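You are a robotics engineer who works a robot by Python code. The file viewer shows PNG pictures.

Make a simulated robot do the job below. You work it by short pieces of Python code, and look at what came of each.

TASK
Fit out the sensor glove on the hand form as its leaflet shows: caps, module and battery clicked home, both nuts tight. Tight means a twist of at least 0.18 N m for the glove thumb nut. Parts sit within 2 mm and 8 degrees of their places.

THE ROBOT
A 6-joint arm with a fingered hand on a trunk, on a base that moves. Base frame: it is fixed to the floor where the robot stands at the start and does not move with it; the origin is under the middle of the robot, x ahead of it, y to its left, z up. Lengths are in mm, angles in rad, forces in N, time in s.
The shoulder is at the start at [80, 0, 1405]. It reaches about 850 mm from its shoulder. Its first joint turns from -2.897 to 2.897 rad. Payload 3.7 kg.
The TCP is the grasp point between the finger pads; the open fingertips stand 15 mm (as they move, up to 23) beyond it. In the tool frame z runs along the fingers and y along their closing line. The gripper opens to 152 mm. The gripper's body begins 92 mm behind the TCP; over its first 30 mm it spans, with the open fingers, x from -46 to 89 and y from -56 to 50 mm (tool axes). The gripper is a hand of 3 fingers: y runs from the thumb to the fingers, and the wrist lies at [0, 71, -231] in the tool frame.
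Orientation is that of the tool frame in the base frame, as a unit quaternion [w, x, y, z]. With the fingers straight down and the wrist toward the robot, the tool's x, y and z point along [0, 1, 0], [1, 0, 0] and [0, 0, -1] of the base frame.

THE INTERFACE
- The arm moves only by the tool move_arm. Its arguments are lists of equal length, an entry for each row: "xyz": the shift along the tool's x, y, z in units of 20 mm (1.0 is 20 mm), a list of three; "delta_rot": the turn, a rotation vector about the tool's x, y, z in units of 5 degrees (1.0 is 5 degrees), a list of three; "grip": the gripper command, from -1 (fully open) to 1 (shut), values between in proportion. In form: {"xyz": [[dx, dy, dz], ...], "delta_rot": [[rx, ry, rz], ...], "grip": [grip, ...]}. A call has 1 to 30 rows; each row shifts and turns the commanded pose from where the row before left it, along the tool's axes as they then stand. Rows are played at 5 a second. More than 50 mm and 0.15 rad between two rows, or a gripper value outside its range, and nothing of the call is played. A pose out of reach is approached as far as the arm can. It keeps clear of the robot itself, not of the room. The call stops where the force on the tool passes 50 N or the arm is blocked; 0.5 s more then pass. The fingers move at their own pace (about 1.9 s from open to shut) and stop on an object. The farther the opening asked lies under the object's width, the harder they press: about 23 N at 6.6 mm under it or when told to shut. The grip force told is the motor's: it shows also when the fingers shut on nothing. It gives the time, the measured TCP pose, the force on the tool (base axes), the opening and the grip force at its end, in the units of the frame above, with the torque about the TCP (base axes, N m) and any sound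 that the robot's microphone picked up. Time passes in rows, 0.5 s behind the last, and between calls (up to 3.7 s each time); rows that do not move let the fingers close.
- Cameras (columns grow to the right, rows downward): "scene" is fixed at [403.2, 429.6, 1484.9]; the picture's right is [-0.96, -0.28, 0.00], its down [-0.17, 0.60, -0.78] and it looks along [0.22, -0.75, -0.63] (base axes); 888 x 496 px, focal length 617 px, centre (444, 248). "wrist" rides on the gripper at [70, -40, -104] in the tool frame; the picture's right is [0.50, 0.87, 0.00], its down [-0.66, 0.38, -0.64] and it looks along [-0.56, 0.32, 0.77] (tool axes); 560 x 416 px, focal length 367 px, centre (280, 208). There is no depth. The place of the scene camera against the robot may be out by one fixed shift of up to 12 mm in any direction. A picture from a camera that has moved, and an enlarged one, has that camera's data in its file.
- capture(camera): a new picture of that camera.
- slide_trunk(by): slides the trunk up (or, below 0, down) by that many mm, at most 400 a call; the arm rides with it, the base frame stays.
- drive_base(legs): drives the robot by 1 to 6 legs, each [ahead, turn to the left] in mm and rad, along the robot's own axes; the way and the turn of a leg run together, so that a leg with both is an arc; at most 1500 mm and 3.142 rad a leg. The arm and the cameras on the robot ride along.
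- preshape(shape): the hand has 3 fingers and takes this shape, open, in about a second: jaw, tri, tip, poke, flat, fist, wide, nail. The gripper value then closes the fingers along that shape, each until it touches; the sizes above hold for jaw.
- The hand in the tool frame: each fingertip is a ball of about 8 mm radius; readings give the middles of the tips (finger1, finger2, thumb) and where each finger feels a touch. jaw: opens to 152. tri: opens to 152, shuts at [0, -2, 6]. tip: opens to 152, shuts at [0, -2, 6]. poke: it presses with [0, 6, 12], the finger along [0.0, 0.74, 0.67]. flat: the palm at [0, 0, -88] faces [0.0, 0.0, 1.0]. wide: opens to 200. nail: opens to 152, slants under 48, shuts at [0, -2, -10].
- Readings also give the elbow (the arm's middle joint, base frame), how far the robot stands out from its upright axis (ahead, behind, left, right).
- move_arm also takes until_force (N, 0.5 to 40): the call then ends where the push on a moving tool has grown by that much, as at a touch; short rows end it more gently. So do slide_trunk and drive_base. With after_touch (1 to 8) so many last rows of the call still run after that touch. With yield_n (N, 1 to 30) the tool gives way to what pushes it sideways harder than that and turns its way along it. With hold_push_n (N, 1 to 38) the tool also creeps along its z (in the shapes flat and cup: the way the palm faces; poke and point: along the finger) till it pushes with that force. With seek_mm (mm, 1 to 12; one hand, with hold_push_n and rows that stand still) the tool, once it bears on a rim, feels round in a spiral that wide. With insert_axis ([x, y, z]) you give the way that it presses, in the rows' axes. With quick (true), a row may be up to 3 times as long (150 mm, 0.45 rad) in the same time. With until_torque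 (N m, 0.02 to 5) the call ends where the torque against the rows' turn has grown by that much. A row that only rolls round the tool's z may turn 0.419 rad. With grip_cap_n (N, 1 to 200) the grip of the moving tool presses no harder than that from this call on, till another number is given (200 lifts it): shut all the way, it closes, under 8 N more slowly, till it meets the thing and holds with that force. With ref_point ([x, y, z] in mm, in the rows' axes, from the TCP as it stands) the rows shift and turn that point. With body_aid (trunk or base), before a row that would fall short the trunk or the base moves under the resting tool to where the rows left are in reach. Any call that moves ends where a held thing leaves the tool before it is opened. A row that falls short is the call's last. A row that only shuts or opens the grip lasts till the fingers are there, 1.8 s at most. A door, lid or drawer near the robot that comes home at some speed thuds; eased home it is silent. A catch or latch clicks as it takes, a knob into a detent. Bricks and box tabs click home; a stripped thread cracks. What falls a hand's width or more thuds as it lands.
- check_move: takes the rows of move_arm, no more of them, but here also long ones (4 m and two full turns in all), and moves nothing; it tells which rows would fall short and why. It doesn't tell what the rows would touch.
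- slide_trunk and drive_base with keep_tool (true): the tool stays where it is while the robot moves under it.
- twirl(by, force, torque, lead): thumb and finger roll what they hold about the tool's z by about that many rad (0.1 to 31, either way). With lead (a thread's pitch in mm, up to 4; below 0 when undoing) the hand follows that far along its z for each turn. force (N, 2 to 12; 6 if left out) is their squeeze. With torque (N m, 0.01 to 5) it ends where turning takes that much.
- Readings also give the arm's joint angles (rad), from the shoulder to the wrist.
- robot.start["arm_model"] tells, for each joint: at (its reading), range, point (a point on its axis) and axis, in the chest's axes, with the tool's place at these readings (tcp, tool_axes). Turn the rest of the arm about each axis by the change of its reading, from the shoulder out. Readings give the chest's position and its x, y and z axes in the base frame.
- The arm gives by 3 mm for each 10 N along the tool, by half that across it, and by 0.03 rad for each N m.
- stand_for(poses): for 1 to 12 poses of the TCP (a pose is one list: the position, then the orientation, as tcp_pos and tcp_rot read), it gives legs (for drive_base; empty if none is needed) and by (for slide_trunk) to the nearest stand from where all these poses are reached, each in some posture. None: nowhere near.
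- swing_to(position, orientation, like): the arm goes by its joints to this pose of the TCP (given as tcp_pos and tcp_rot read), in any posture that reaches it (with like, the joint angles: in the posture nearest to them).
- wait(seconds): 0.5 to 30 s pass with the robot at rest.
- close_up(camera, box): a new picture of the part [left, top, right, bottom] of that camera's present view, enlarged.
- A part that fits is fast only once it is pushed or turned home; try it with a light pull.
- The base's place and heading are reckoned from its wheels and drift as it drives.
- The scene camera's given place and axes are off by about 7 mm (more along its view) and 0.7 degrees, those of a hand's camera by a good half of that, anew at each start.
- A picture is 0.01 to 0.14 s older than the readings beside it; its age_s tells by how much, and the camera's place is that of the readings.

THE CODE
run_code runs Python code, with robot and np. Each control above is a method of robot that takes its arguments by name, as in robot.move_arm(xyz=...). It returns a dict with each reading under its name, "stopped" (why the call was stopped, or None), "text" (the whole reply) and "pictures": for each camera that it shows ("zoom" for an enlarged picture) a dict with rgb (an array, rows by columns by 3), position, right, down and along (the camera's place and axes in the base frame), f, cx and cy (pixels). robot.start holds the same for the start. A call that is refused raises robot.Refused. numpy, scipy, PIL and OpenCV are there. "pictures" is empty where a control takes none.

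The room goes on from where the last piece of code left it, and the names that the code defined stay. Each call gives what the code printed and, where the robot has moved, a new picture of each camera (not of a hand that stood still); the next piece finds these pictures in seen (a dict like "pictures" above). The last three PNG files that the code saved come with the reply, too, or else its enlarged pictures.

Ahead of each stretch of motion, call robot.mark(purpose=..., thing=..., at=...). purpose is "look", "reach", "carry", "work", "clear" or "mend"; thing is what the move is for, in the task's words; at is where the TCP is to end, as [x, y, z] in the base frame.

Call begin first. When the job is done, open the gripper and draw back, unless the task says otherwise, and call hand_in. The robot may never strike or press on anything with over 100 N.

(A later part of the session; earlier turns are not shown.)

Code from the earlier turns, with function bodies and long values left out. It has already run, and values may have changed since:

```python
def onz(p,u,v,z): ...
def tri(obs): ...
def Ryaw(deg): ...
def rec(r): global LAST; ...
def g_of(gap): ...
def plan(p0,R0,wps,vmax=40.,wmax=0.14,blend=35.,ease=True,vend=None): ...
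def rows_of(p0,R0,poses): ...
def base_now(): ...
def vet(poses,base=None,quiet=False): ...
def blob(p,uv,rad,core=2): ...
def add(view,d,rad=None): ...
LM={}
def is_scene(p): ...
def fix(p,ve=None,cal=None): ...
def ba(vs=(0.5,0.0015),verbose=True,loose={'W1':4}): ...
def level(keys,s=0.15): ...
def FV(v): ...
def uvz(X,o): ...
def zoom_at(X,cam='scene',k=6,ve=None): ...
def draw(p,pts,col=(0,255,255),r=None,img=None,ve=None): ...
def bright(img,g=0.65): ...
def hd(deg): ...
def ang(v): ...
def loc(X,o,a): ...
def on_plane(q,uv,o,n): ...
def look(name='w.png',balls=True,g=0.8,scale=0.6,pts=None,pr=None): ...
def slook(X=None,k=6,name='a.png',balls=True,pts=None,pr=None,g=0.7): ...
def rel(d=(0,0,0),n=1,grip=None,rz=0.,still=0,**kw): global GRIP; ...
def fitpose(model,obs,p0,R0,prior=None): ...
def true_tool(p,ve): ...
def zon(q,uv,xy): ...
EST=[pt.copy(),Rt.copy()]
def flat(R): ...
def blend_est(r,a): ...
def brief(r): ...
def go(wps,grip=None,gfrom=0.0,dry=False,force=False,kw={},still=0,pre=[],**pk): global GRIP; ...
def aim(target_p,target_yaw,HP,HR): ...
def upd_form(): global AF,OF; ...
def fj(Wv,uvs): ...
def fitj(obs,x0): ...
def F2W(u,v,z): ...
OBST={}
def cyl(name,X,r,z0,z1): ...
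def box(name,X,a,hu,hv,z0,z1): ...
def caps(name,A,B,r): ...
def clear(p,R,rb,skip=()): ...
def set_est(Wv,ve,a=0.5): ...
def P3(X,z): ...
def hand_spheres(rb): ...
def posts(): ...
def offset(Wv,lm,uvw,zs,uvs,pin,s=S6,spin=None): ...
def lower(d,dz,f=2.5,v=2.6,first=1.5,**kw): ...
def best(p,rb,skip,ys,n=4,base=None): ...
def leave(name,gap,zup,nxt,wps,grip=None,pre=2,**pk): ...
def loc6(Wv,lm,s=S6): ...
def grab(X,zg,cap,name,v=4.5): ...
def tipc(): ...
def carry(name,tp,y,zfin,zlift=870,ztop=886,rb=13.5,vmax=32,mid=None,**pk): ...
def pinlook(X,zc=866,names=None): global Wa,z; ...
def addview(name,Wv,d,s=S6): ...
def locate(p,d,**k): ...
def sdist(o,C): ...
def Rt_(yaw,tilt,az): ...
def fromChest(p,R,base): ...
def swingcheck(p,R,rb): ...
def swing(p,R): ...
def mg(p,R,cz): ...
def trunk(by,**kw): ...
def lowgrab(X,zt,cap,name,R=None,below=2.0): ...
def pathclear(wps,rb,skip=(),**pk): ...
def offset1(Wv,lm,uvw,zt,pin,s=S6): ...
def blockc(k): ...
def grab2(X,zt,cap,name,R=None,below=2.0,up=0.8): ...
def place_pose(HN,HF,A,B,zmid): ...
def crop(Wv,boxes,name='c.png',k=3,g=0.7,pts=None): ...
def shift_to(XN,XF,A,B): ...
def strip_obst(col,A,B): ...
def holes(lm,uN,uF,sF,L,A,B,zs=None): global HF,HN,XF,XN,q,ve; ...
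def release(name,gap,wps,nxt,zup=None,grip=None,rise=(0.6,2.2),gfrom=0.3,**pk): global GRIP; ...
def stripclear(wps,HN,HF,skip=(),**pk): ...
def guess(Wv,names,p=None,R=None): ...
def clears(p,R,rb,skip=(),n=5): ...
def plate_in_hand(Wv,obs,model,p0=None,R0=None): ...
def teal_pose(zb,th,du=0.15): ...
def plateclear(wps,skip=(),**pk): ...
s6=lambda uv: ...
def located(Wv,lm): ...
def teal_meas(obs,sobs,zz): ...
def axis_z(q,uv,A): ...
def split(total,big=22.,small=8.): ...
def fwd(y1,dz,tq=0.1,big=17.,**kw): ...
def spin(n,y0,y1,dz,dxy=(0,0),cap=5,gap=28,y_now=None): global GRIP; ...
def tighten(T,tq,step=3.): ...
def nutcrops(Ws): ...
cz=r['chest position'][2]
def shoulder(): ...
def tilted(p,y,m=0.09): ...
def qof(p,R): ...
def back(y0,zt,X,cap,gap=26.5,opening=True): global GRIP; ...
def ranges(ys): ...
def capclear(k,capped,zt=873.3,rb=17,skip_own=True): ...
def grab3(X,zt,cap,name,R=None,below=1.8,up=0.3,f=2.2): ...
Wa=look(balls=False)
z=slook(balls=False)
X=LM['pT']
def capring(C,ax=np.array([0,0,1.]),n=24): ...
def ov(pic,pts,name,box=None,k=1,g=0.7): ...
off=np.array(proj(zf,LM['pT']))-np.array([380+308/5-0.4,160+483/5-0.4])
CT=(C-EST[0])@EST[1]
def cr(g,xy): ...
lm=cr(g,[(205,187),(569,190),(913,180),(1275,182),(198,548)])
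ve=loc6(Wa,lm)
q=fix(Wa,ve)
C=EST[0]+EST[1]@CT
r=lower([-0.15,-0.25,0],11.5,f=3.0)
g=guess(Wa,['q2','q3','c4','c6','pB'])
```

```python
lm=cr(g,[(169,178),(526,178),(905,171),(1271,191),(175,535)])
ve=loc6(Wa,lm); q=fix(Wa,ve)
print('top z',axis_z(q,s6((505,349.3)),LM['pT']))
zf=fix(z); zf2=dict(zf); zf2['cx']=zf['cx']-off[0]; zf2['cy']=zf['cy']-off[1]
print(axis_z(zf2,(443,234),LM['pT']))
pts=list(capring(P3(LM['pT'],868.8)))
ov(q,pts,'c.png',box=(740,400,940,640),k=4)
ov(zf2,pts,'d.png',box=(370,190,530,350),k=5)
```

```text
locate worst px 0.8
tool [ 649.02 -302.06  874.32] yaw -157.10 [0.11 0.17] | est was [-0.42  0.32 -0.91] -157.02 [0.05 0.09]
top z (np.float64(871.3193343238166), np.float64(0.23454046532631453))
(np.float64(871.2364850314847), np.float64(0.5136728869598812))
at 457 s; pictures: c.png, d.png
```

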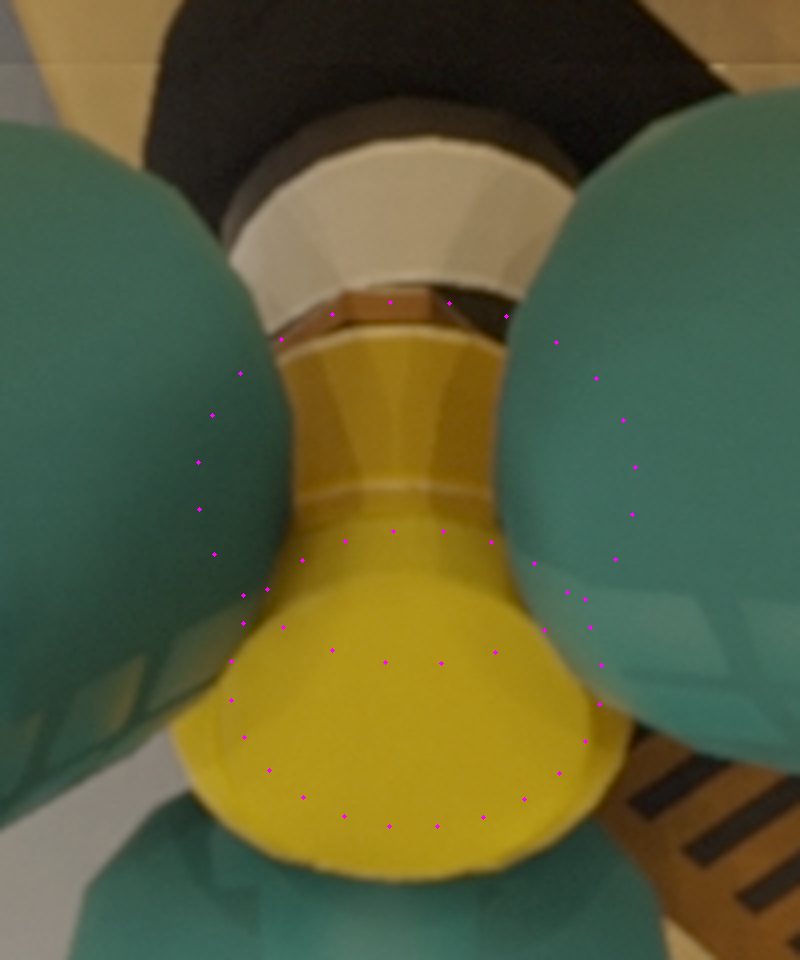

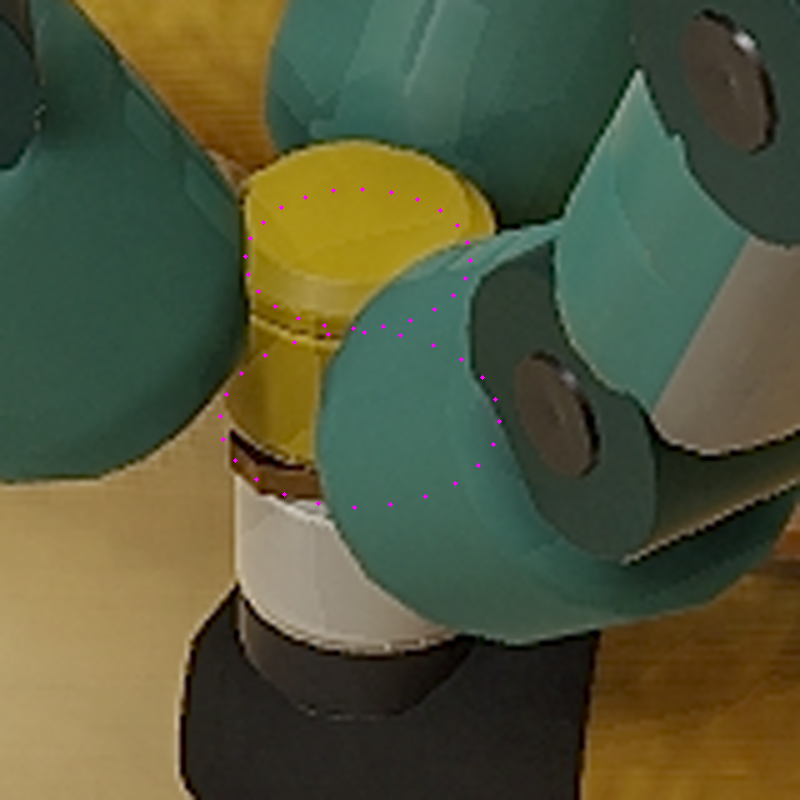

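```python
robot.mark(purpose='work',thing='yellow cap',at=[float(EST[0][0]),float(EST[0][1]),871.5])
xyz=[[0,0,0]]*2+[[0,0,1.2/20]]*7
r=rec(robot.move_arm(xyz=xyz,delta_rot=[[0,0,0]]*len(xyz),grip=[1]*len(xyz),grip_cap_n=20,until_force=16))
print(r['text'])
pinlook(X,866); g=guess(Wa,['q2','q3','c4','c6','pB'],p=EST[0]-[0,0,2]); print(g); crop(Wa,list(g.values())+[(503,345),(500,290)])
```

```text
t 459.0 p [648.8, -302.6, 872.6] yaw -156.9 F [-1.3, 0.8, 15.2] M [-0.02, 0.16, -0.01] gap 12.8 ff 19.9 tips [[11.6, 7.4, 5.6], [-9.5, 6.3, 4.7], [-0.3, -10.5, 5.3]]
   > touch: [[7.3, 5.0, 4.0], [-6.2, 5.5, 5.8], [-1.1, -6.2, 4.0]]
time: 459.0
tcp_pos: [648.8, -302.6, 872.6]
tcp_rot: [0.0, 0.834, -0.551, 0.004]
force: [-1.3, 0.8, 15.2]
moment: [-0.02, 0.16, -0.01]
finger_gap: 12.8
finger_force: 19.9
shape: tip
fingertips: [[11.6, 7.4, 5.6], [-9.5, 6.3, 4.7], [-0.3, -10.5, 5.3]]
touch: [[7.3, 5.0, 4.0], [-6.2, 5.5, 5.8], [-1.1, -6.2, 4.0]]
joint angles: [0.86, 0.213, 0.0, 1.304, 0.698, -1.401, 1.682]
elbow: [436.1, -114.0, 1149.9]
joints allow a turn about the tool's z of: [1.047, -4.887]
trunk travel left (down, up): [-837.0, 3.0]
robot x, y, heading: [295.2, -16.8, -0.113]
stands out: [476.0, 268.0, 304.0, 335.0]
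chest position: [296.8, -17.5, 1476.9]
chest axes: [[0.9934, -0.115, 0.0015], [0.115, 0.9934, -0.0009], [-0.0014, 0.001, 1.0]]
{'q2': (857, 316), 'q3': (981, 285), 'c4': (297, 626), 'c6': (236, 37), 'pB': (664, 477)}
at 459 s; pictures: scene, wrist, w.png, a.png, c.png
```

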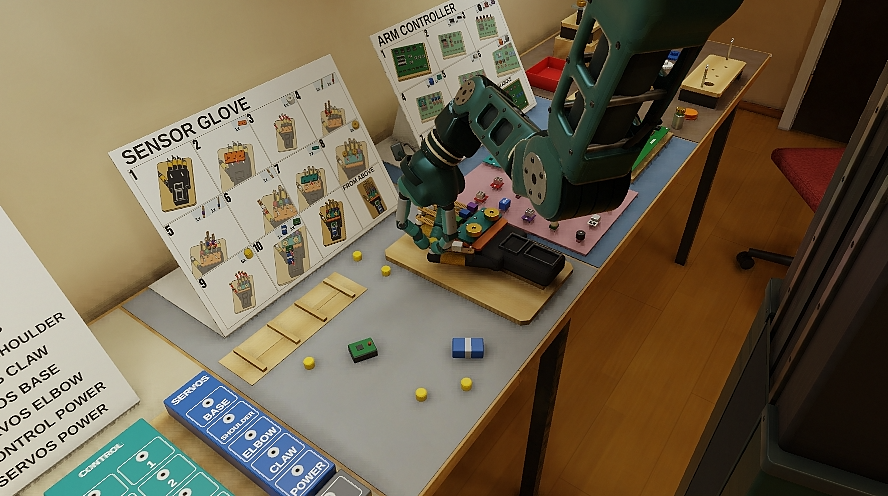

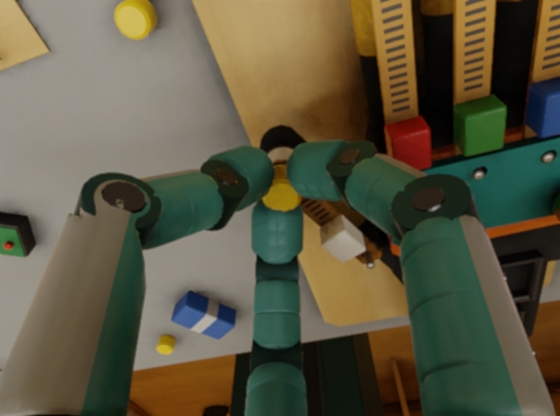

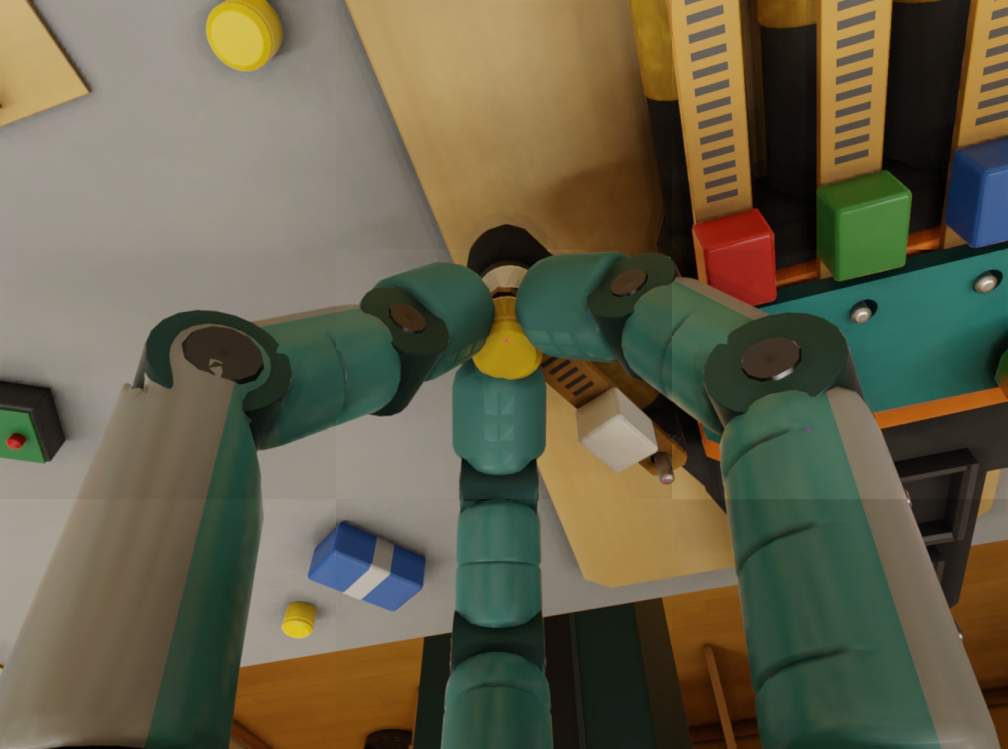

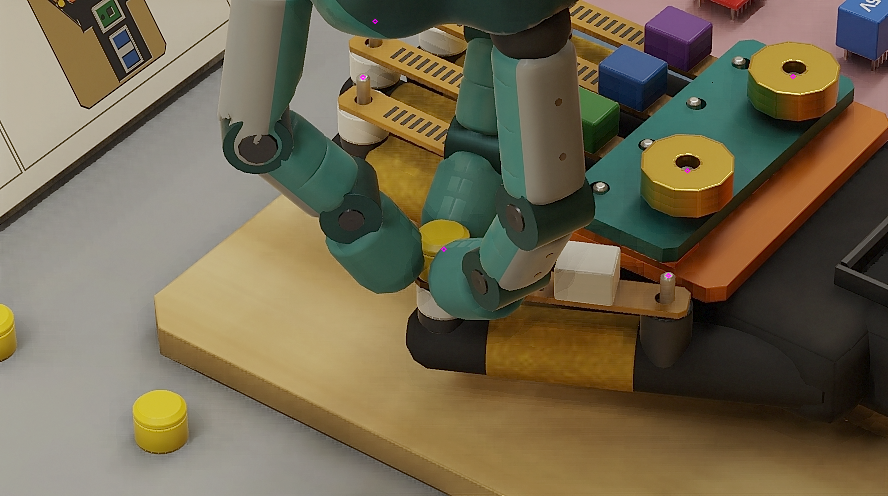

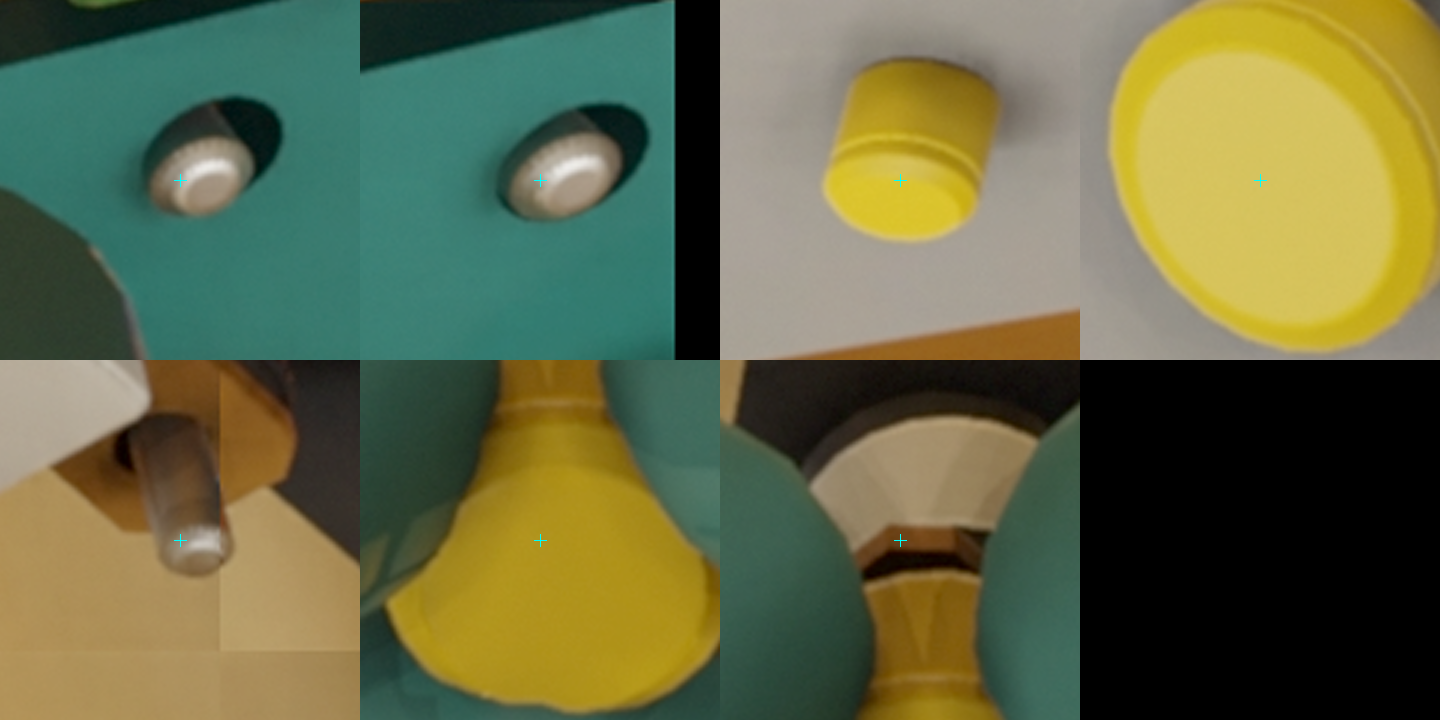

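```python
robot.mark(purpose='reach',thing='yellow cap',at=[float(LM['pT'][0]),float(LM['pT'][1]),889.])
go_=g_of(22)
xyz=[[0,0,-4/20],[0,0,-3/20],[0,0,0],[0,0.7/20,-7/20],[0,0.7/20,-7/20],[0,0,-2.5/20],[0,0,0]]
gr=[1,go_,go_,go_,go_,go_,1]
r=rec(robot.move_arm(xyz=xyz,delta_rot=[[0,0,0]]*len(xyz),grip=gr,grip_cap_n=20)); GRIP=1
EST[0]=P3(EST[0],874.3-8.4+23.5)+EST[1]@[0,1.4,0]
pinlook(X,868); g=guess(Wa,['q2','q3','c4','c6','pB']); print(g); crop(Wa,list(g.values())+[(500,290)])
```

```text
t 462.0 p [646.6, -303.4, 889.6] yaw -157.0 F [0.6, 0.0, 0.6] M [-0.02, 0.0, -0.02] gap 0.0 ff 20.3 tips [[6.3, 2.5, 5.9], [-6.1, 2.8, 5.9], [-0.1, -6.3, 6.6]]
{'q2': (823, 271), 'q3': (935, 241), 'c4': (302, 594), 'c6': (252, 17), 'pB': (649, 429)}
at 462 s; pictures: scene, wrist, w.png, a.png, c.png
```

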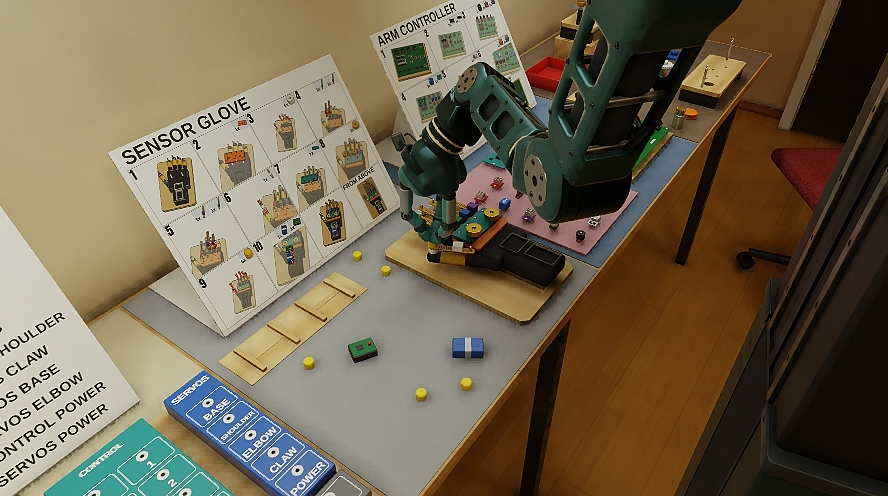

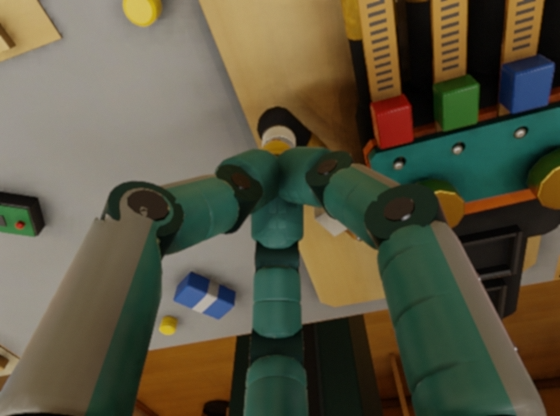

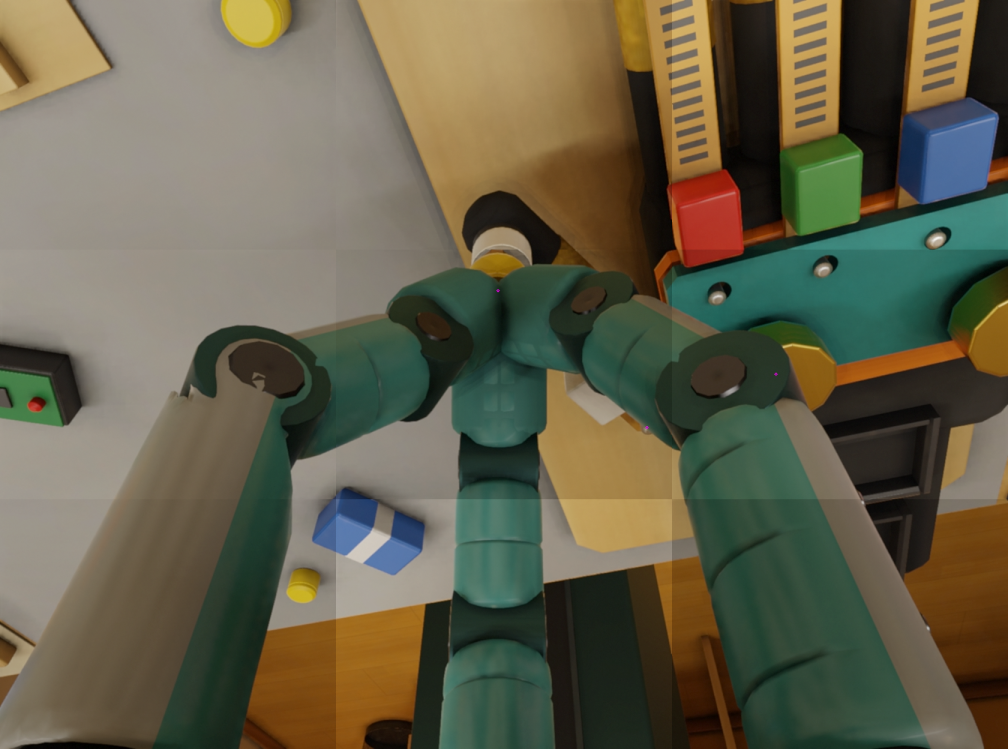

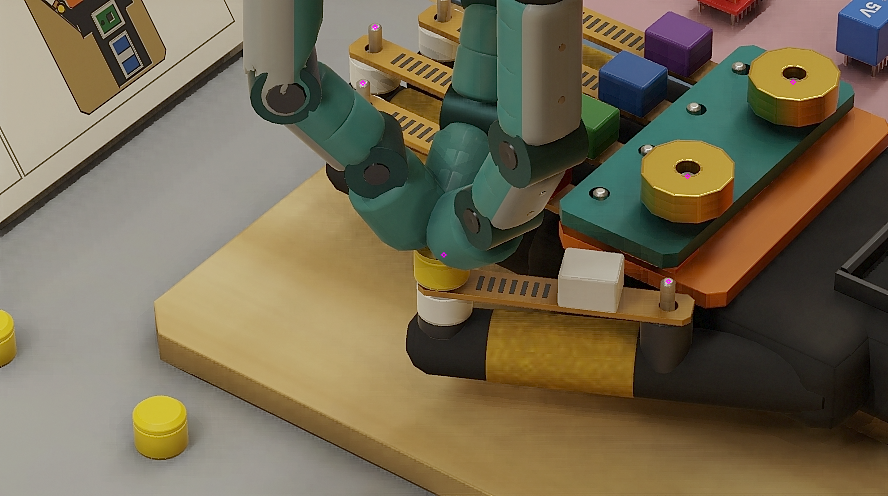

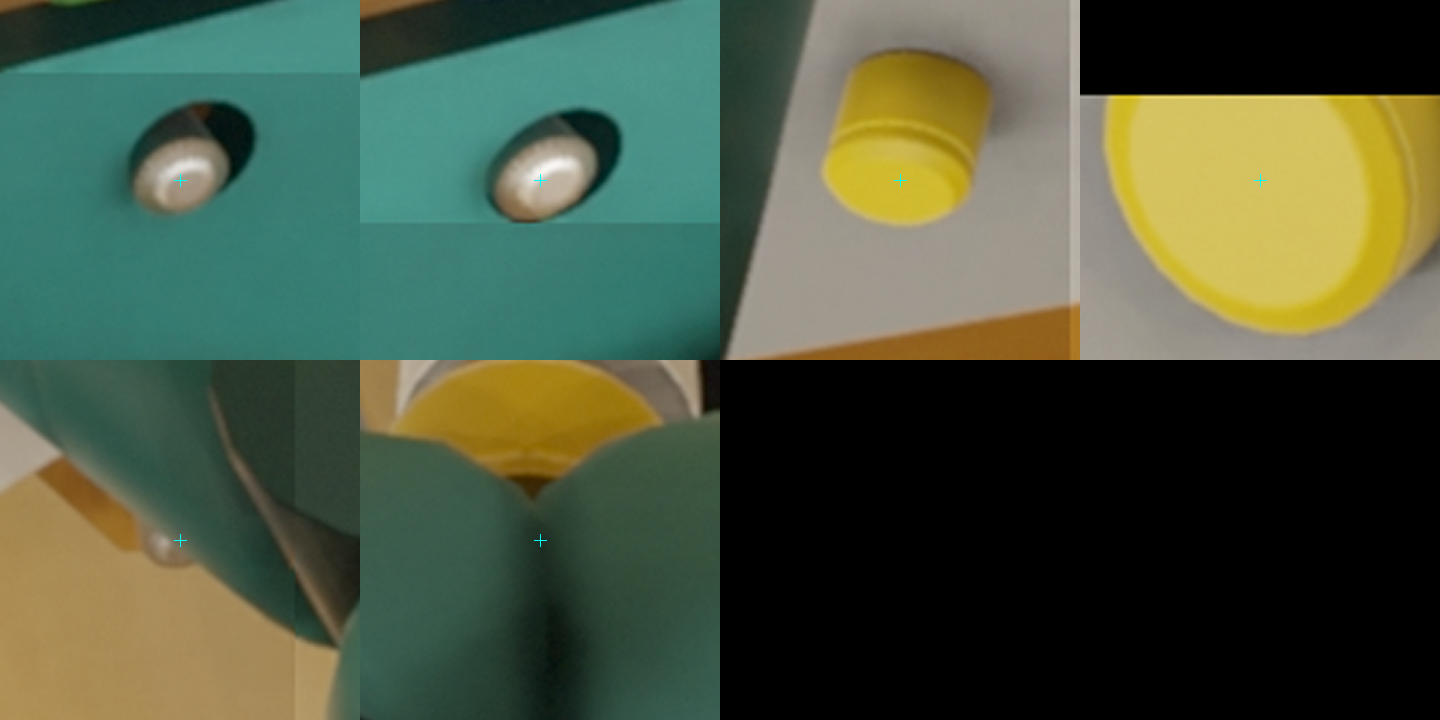

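```python
lm=cr(g,[(182,180),(545,181),(898,186),(1250,172),(None,None)]); ve=loc6(Wa,lm)
d=(LM['pT']-EST[0]); d[2]=0; dt=d@EST[1]; print('offset tool',dt)
robot.mark(purpose='work',thing='yellow cap',at=[float(LM['pT'][0]),float(LM['pT'][1]),883.5])
xyz=[[0,0,2/20]]+[[0,0,1.5/20]]*12
r=rec(robot.move_arm(xyz=xyz,delta_rot=[[0,0,0]]*len(xyz),grip=[1]*len(xyz),until_force=22))
print(r['text'])
pinlook(X,866)
```

```text
locate worst px 0.3
tool [ 647.12 -302.61  888.78] yaw -157.07 [0.17 0.17] | est was [0.61 0.   0.61] -157.06 [0.08 0.13]
offset tool [ 0.4   0.28 -0.  ]
t 464.3 p [647.9, -304.5, 886.2] yaw -157.0 F [1.4, -1.9, 1.6] M [-0.04, 0.0, 0.02] gap 0.0 ff 7.6 tips [[6.7, 3.4, 6.6], [-6.1, 2.8, 5.9], [-0.1, -6.3, 6.6]]
   > heard: snap
   > stopped in row 9: the force on the tool changed by as much as was asked; the commanded pose now lies on the row's line, as far along as the tool got
time: 464.3
tcp_pos: [647.9, -304.5, 886.2]
tcp_rot: [0.0, 0.834, -0.552, 0.005]
force: [1.4, -1.9, 1.6]
moment: [-0.04, 0.0, 0.02]
finger_gap: 0.0
finger_force: 7.6
shape: tip
fingertips: [[6.7, 3.4, 6.6], [-6.1, 2.8, 5.9], [-0.1, -6.3, 6.6]]
joint angles: [0.864, 0.202, 0.0, 1.379, 0.693, -1.449, 1.716]
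elbow: [437.6, -112.1, 1148.6]
joints allow a turn about the tool's z of: [1.047, -1.222]
trunk travel left (down, up): [-837.0, 3.0]
robot x, y, heading: [295.3, -16.8, -0.113]
stands out: [476.0, 268.0, 304.0, 336.0]
chest position: [297.9, -19.7, 1476.3]
chest axes: [[0.9934, -0.1149, 0.0005], [0.1149, 0.9934, 0.0001], [-0.0005, -0.0001, 1.0]]
heard: snap
stopped in row 9: the force on the tool changed by as much as was asked; the commanded pose now lies on the row's line, as far along as the tool got
at 464 s; pictures: scene, wrist, w.png, a.png
```

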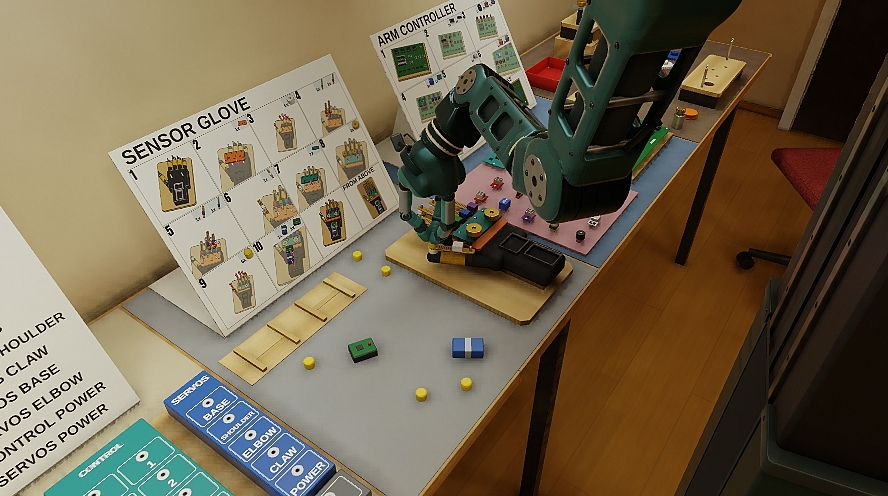

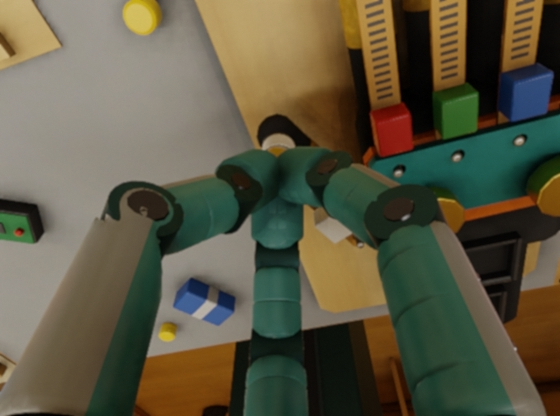

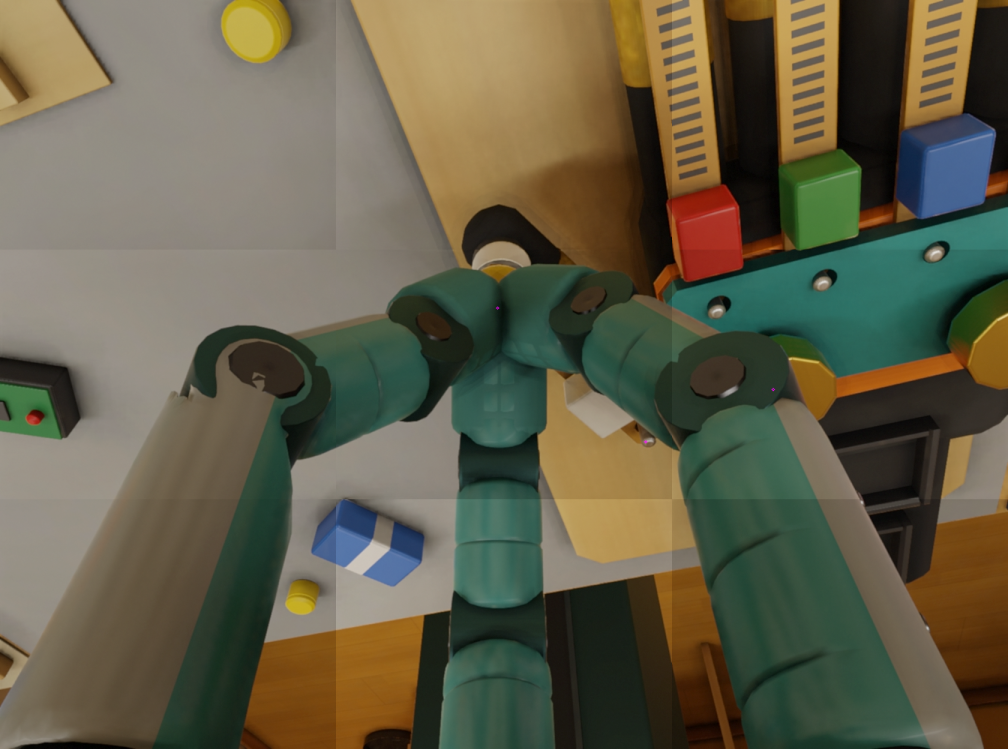

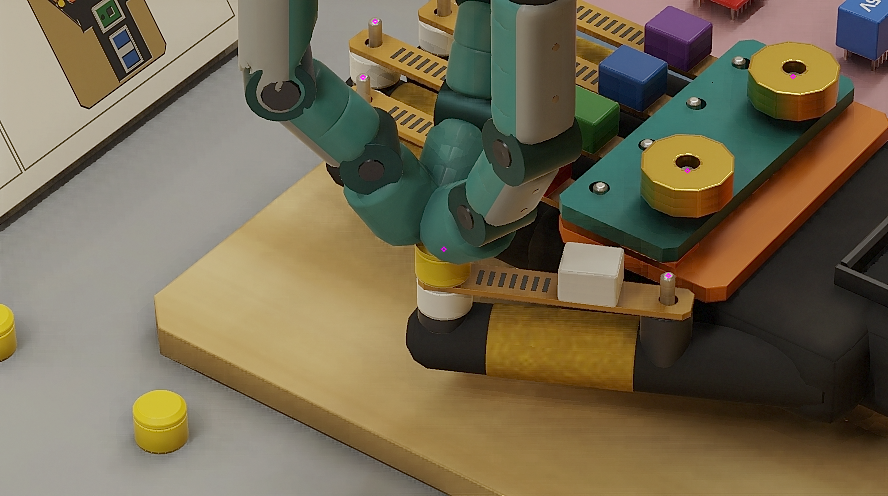

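```python
zf=fix(z); zf2=dict(zf); zf2['cx']=zf['cx']-off[0]; zf2['cy']=zf['cy']-off[1]
ov(zf2,list(capring(P3(LM['pT'],868.8))),'d.png',box=(370,190,530,350),k=5)
g=guess(Wa,['q1','q2','q3','c4','c6'],p=EST[0]-[0,0.8,4]); print(g); crop(Wa,list(g.values())+[(500,270)])
```

```text
{'q1': (719, 310), 'q2': (826, 282), 'q3': (941, 252), 'c4': (298, 603), 'c6': (243, 21)}
at 464 s; pictures: d.png, c.png
```

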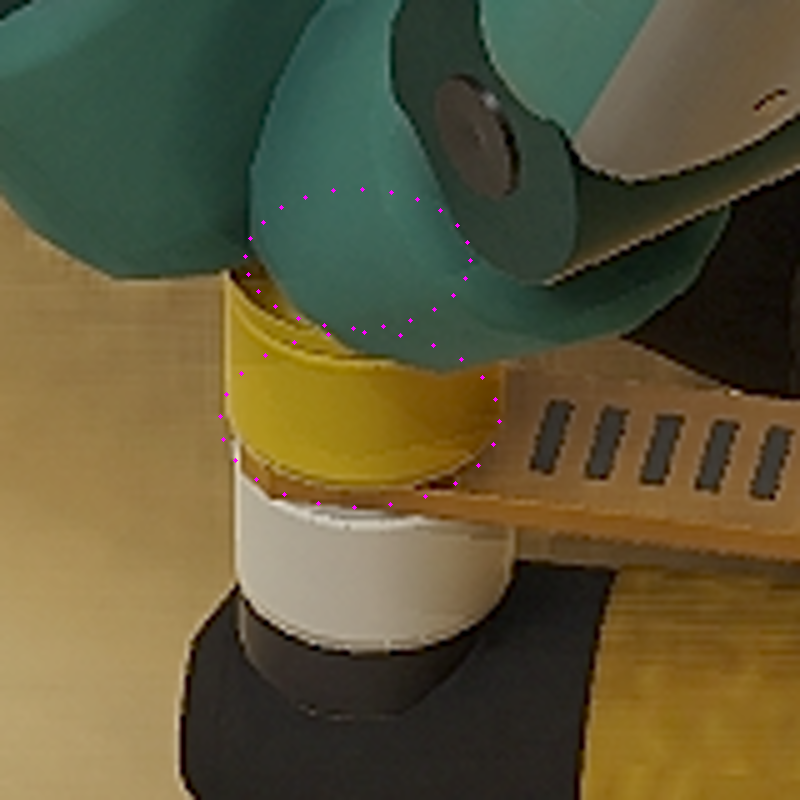

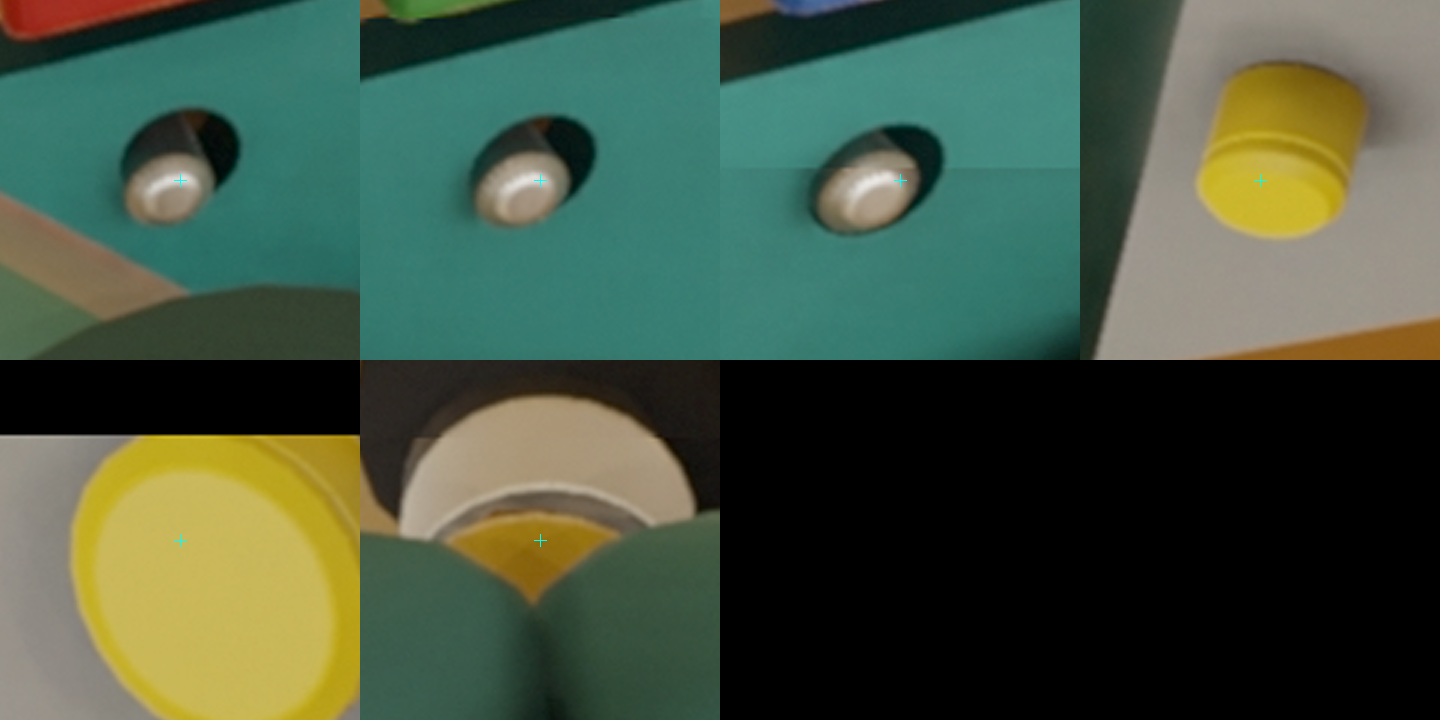

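```python
lm=cr(g,[(169,195),(521,195),(868,194),(1273,198),(213,600)]); ve=loc6(Wa,lm)
print('touch height',EST[0][2])
robot.mark(purpose='work',thing='yellow cap',at=[float(LM['pT'][0]),float(LM['pT'][1]),876.])
tgt=P3(LM['pT'],875.0)-EST[1]@[0.2,1.8,0]
r=go([(tgt*[1,1,0]+[0,0,EST[0][2]-1],flat(EST[1])),(tgt,flat(EST[1]))],pre=[g_of(22)],vmax=5,blend=1)
r=rel(grip=1,still=0,grip_cap_n=10)
xyz=[[0,0,-0.8/20]]*4
r=rec(robot.move_arm(xyz=xyz,delta_rot=[[0,0,0]]*4,grip=[1]*4,until_force=4)); print(r['text'])
pinlook(X,866)
```

```text
locate worst px 1.0
tool [ 649.35 -304.15  886.73] yaw -157.18 [ 0.39 -0.36] | est was [-2.23  1.54  2.05] -157.06 [0.13 0.15]
touch height 886.7349902073156
rows 5 min margin 0.56 at 0 max jump 0.02 q_end [ 0.86  0.21  0.    1.33  0.69 -1.42  1.7 ]
t 466.4 p [646.7, -299.6, 874.4] yaw -157.0 F [0.5, -1.1, -0.3] M [0.04, -0.04, 0.0] gap 21.4 ff 0.1 tips [[16.7, 9.1, 5.9], [-16.5, 9.3, 6.6], [0.4, -18.8, 5.3]]
   read-est [-0.82  2.28 -1.26] [-0.11  0.07  0.07]
t 467.5 p [646.7, -299.9, 873.9] yaw -157.0 F [0.3, 0.8, 0.4] M [-0.01, -0.02, 0.03] gap 9.1 ff 7.1 tips [[14.6, 7.9, 6.0], [-8.6, 4.8, 6.4], [-0.3, -12.2, 6.0]]
   > mean force: [0.07, 0.22, 0.07]
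   > touch: [[8.8, 5.8, 6.2], [-4.2, 1.9, 4.9], [0.5, -6.5, 5.3]]
t 469.0 p [645.9, -300.9, 875.1] yaw -157.0 F [-0.5, 0.4, -0.5] M [0.0, 0.03, 0.02] gap 9.3 ff 8.7 tips [[14.6, 7.9, 6.0], [-8.7, 5.0, 5.0], [-0.3, -12.2, 6.0]]
   > touch: [[9.3, 4.8, 4.7], [-5.0, 3.6, 4.7], [2.3, -6.1, 5.2]]
   > heard: pop
   > stopped in row 4: the force on the tool changed by as much as was asked; the commanded pose now lies on the row's line, as far along as the tool got
time: 469.0
tcp_pos: [645.9, -300.9, 875.1]
tcp_rot: [0.001, 0.834, -0.552, 0.0]
force: [-0.5, 0.4, -0.5]
moment: [0.0, 0.03, 0.02]
finger_gap: 9.3
finger_force: 8.7
shape: tip
fingertips: [[14.6, 7.9, 6.0], [-8.7, 5.0, 5.0], [-0.3, -12.2, 6.0]]
touch: [[9.3, 4.8, 4.7], [-5.0, 3.6, 4.7], [2.3, -6.1, 5.2]]
joint angles: [0.86, 0.201, 0.0, 1.339, 0.689, -1.421, 1.698]
elbow: [437.4, -110.2, 1150.3]
joints allow a turn about the tool's z of: [1.047, -4.887]
trunk travel left (down, up): [-837.0, 3.0]
robot x, y, heading: [295.2, -16.8, -0.113]
stands out: [475.0, 268.0, 304.0, 333.0]
chest position: [299.2, -18.9, 1476.6]
chest axes: [[0.9934, -0.1149, -0.0003], [0.1149, 0.9934, 0.0001], [0.0003, -0.0001, 1.0]]
heard: pop
stopped in row 4: the force on the tool changed by as much as was asked; the commanded pose now lies on the row's line, as far along as the tool got
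at 469 s; pictures: scene, wrist, w.png, a.png
```

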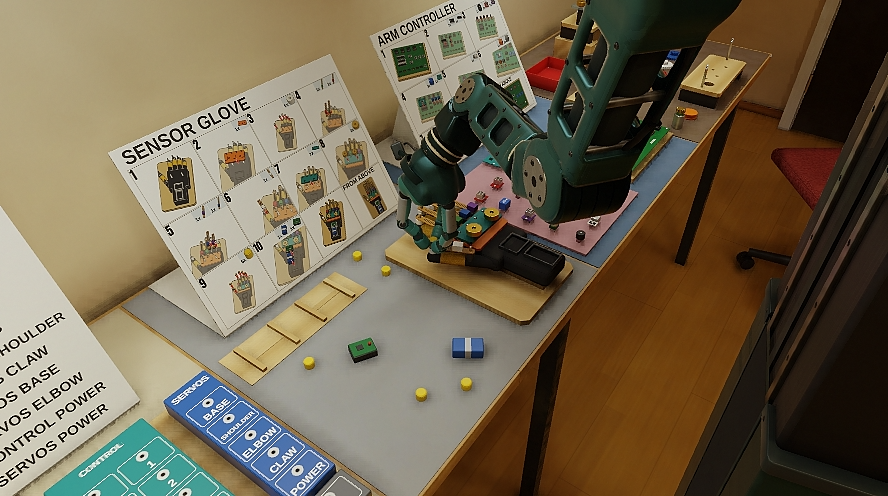

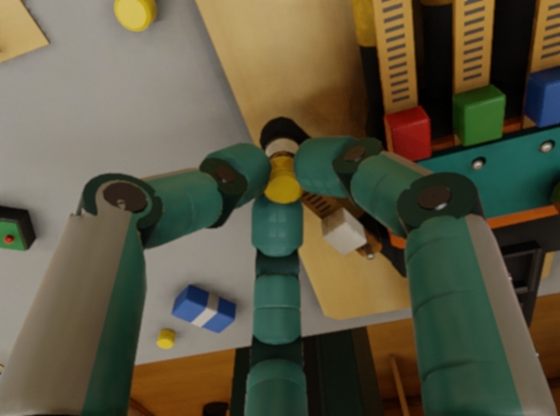

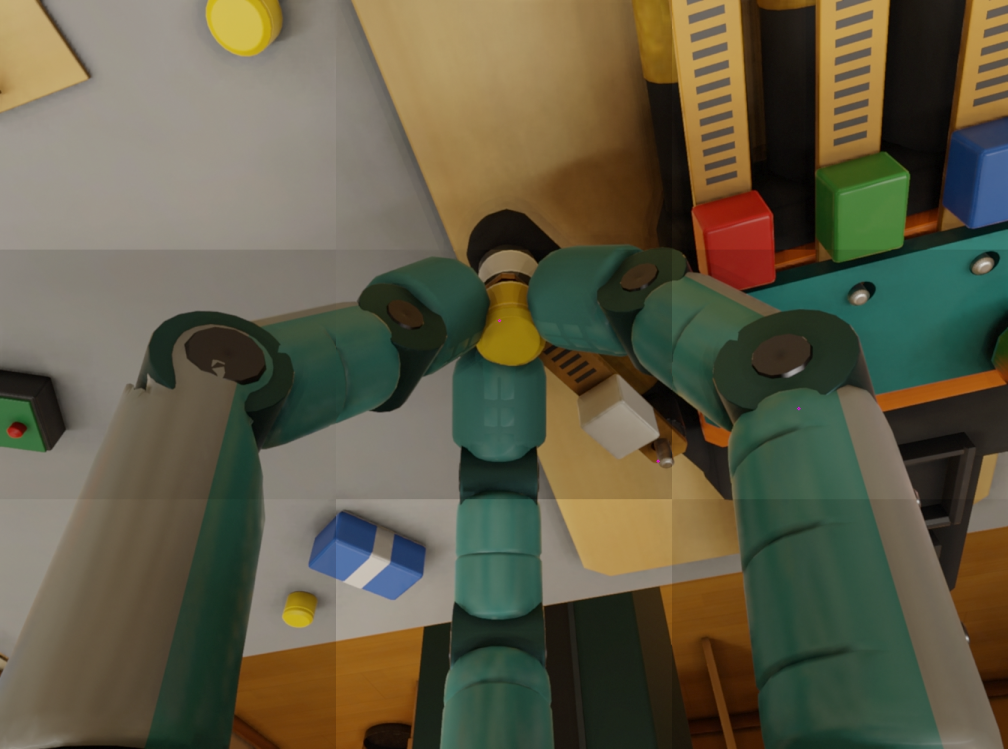

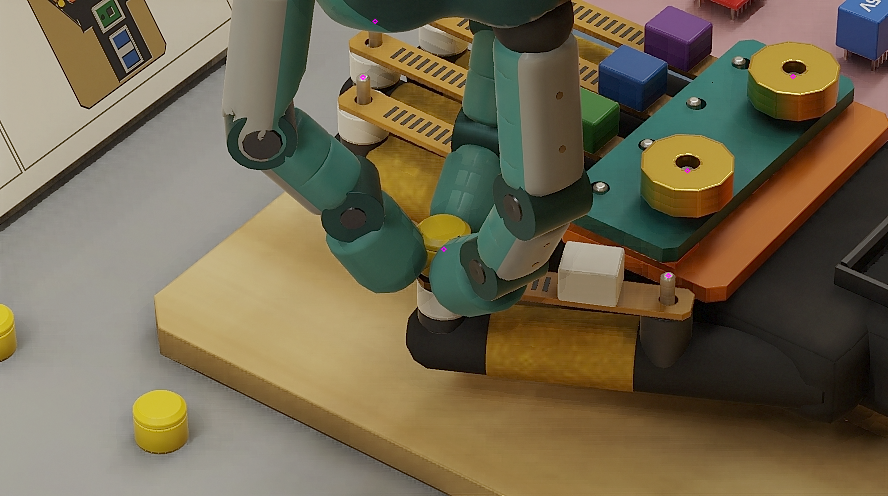

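```python
g=guess(Wa,['q2','q3','c4','c6','pB']); print(g); crop(Wa,list(g.values())+[(508,340),(508,285)])
zf=fix(z); zf2=dict(zf); zf2['cx']=zf['cx']-off[0]; zf2['cy']=zf['cy']-off[1]
ov(zf2,list(capring(P3(LM['pT'],870))),'d.png',box=(370,190,530,350),k=5)
for yy in (180,186,190,195): print(yy,clear(P3(X,872),Ryaw(yy),15,('pT','postpT','spT','strip_white')),clear(P3(X,872),Ryaw(yy),19,('pT','postpT','spT','strip_white')))
print(OBST['strip_white'], ang(LM['pB']-LM['pT']))
```

```text
{'q2': (852, 307), 'q3': (973, 275), 'c4': (297, 622), 'c6': (237, 32), 'pB': (662, 468)}
180 (6.4, 'tealp') (3.5, 'tealp')
186 (6.3, 'block_red') (3.4, 'block_red')
190 (6.3, 'block_red') (3.3, 'block_red')
195 (6.3, 'block_red') (3.4, 'block_red')
('box', array([ 616.86, -306.23]), np.float64(5.932177575202229), np.float64(36.827251719829675), 6, 855, 857.8) -174.06782242479778
at 469 s; pictures: c.png, d.png
```

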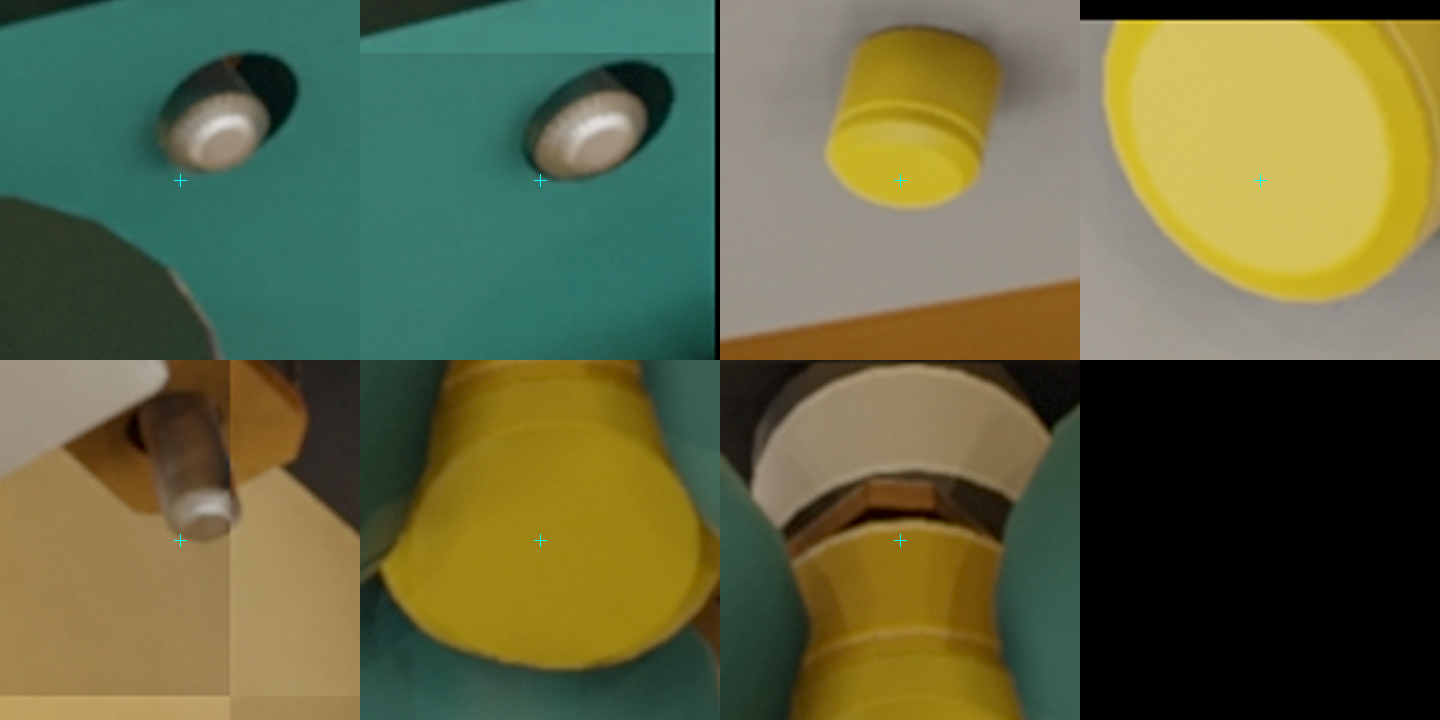

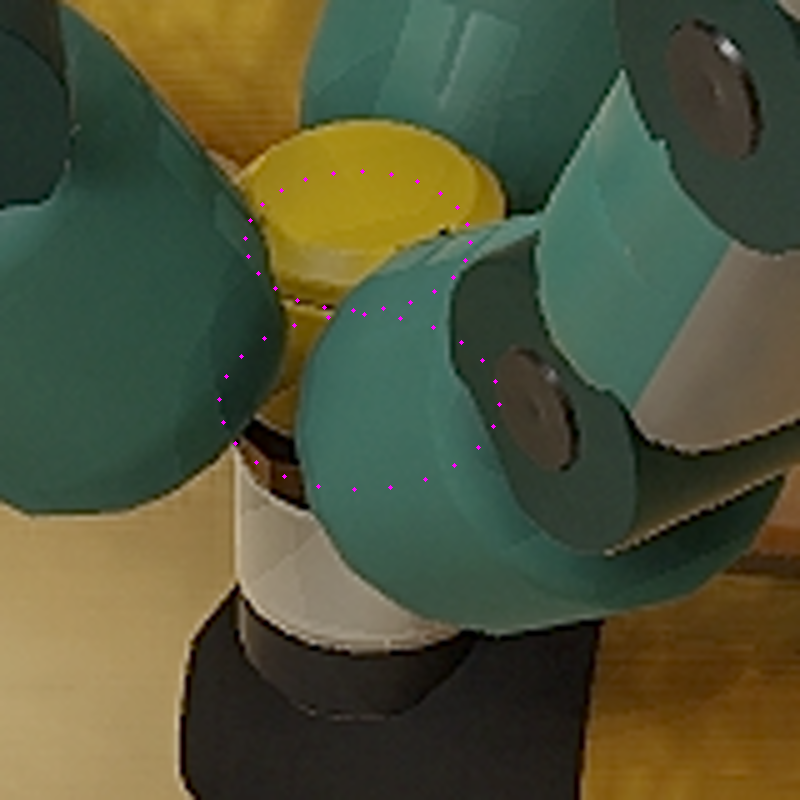

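```python
lm=cr(g,[(218,138),(590,140),(903,168),(1260,135),(206,517)]); ve=loc6(Wa,lm); q=fix(Wa,ve)
C,e=tri([(q,s6((510.8,340.5))),(zf2,(370+368/5-0.4,190+186/5-0.4))]); CT=(C-EST[0])@EST[1]; print(C,e,CT)
robot.mark(purpose='mend',thing='yellow cap',at=[float(LM['pT'][0]),float(LM['pT'][1]),883.])
R2=Ryaw(187); p2=P3(LM['pT'],C[2]+7)-R2@CT
print(p2,mg(p2,187,cz))
r=go([(EST[0]+[0,0,4.5],flat(EST[1])),(p2,R2)],vmax=5,wmax=0.09,blend=2)
pinlook(X,868); g=guess(Wa,['q1','q2','q3','c4','c6','pB','c3','bc1']); print(g); crop(Wa,list(g.values()))
```

```text
locate worst px 0.8
tool [ 647.43 -299.96  874.44] yaw -157.11 [-0.22 -0.07] | est was [ 1.09 -2.02  0.44] -157.11 [-0.01 -0.01]
[ 647.1  -303.94  872.82] [np.float64(0.433089068344778), np.float64(0.43308906834473165)] [3.54 1.85 1.63]
[ 648.43 -299.35  881.44] 0.73
rows 6 min margin 0.58 at 0 max jump 0.08 q_end [ 0.84  0.14  0.    1.45  0.63 -1.27  1.97]
t 470.7 p [646.5, -299.4, 880.5] yaw -172.9 F [0.8, -0.4, 0.3] M [0.01, 0.01, 0.01] gap 9.2 ff 6.8 tips [[14.6, 7.9, 6.0], [-9.3, 5.3, 5.9], [-0.3, -12.2, 6.0]]
   > touch: [[8.4, 5.3, 4.8], [-3.4, 3.3, 4.9], [1.3, -6.1, 4.3]]
   read-est [-1.78  0.18 -1.45] [0.09 0.14 0.07]
{'q1': (748, 253), 'q2': (863, 193), 'q3': (993, 124), 'c4': (432, 627), 'c6': (226, 95), 'pB': (714, 407), 'c3': (307, 622), 'bc1': (129, 179)}
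at 471 s; pictures: scene, wrist, w.png, a.png, c.png
```

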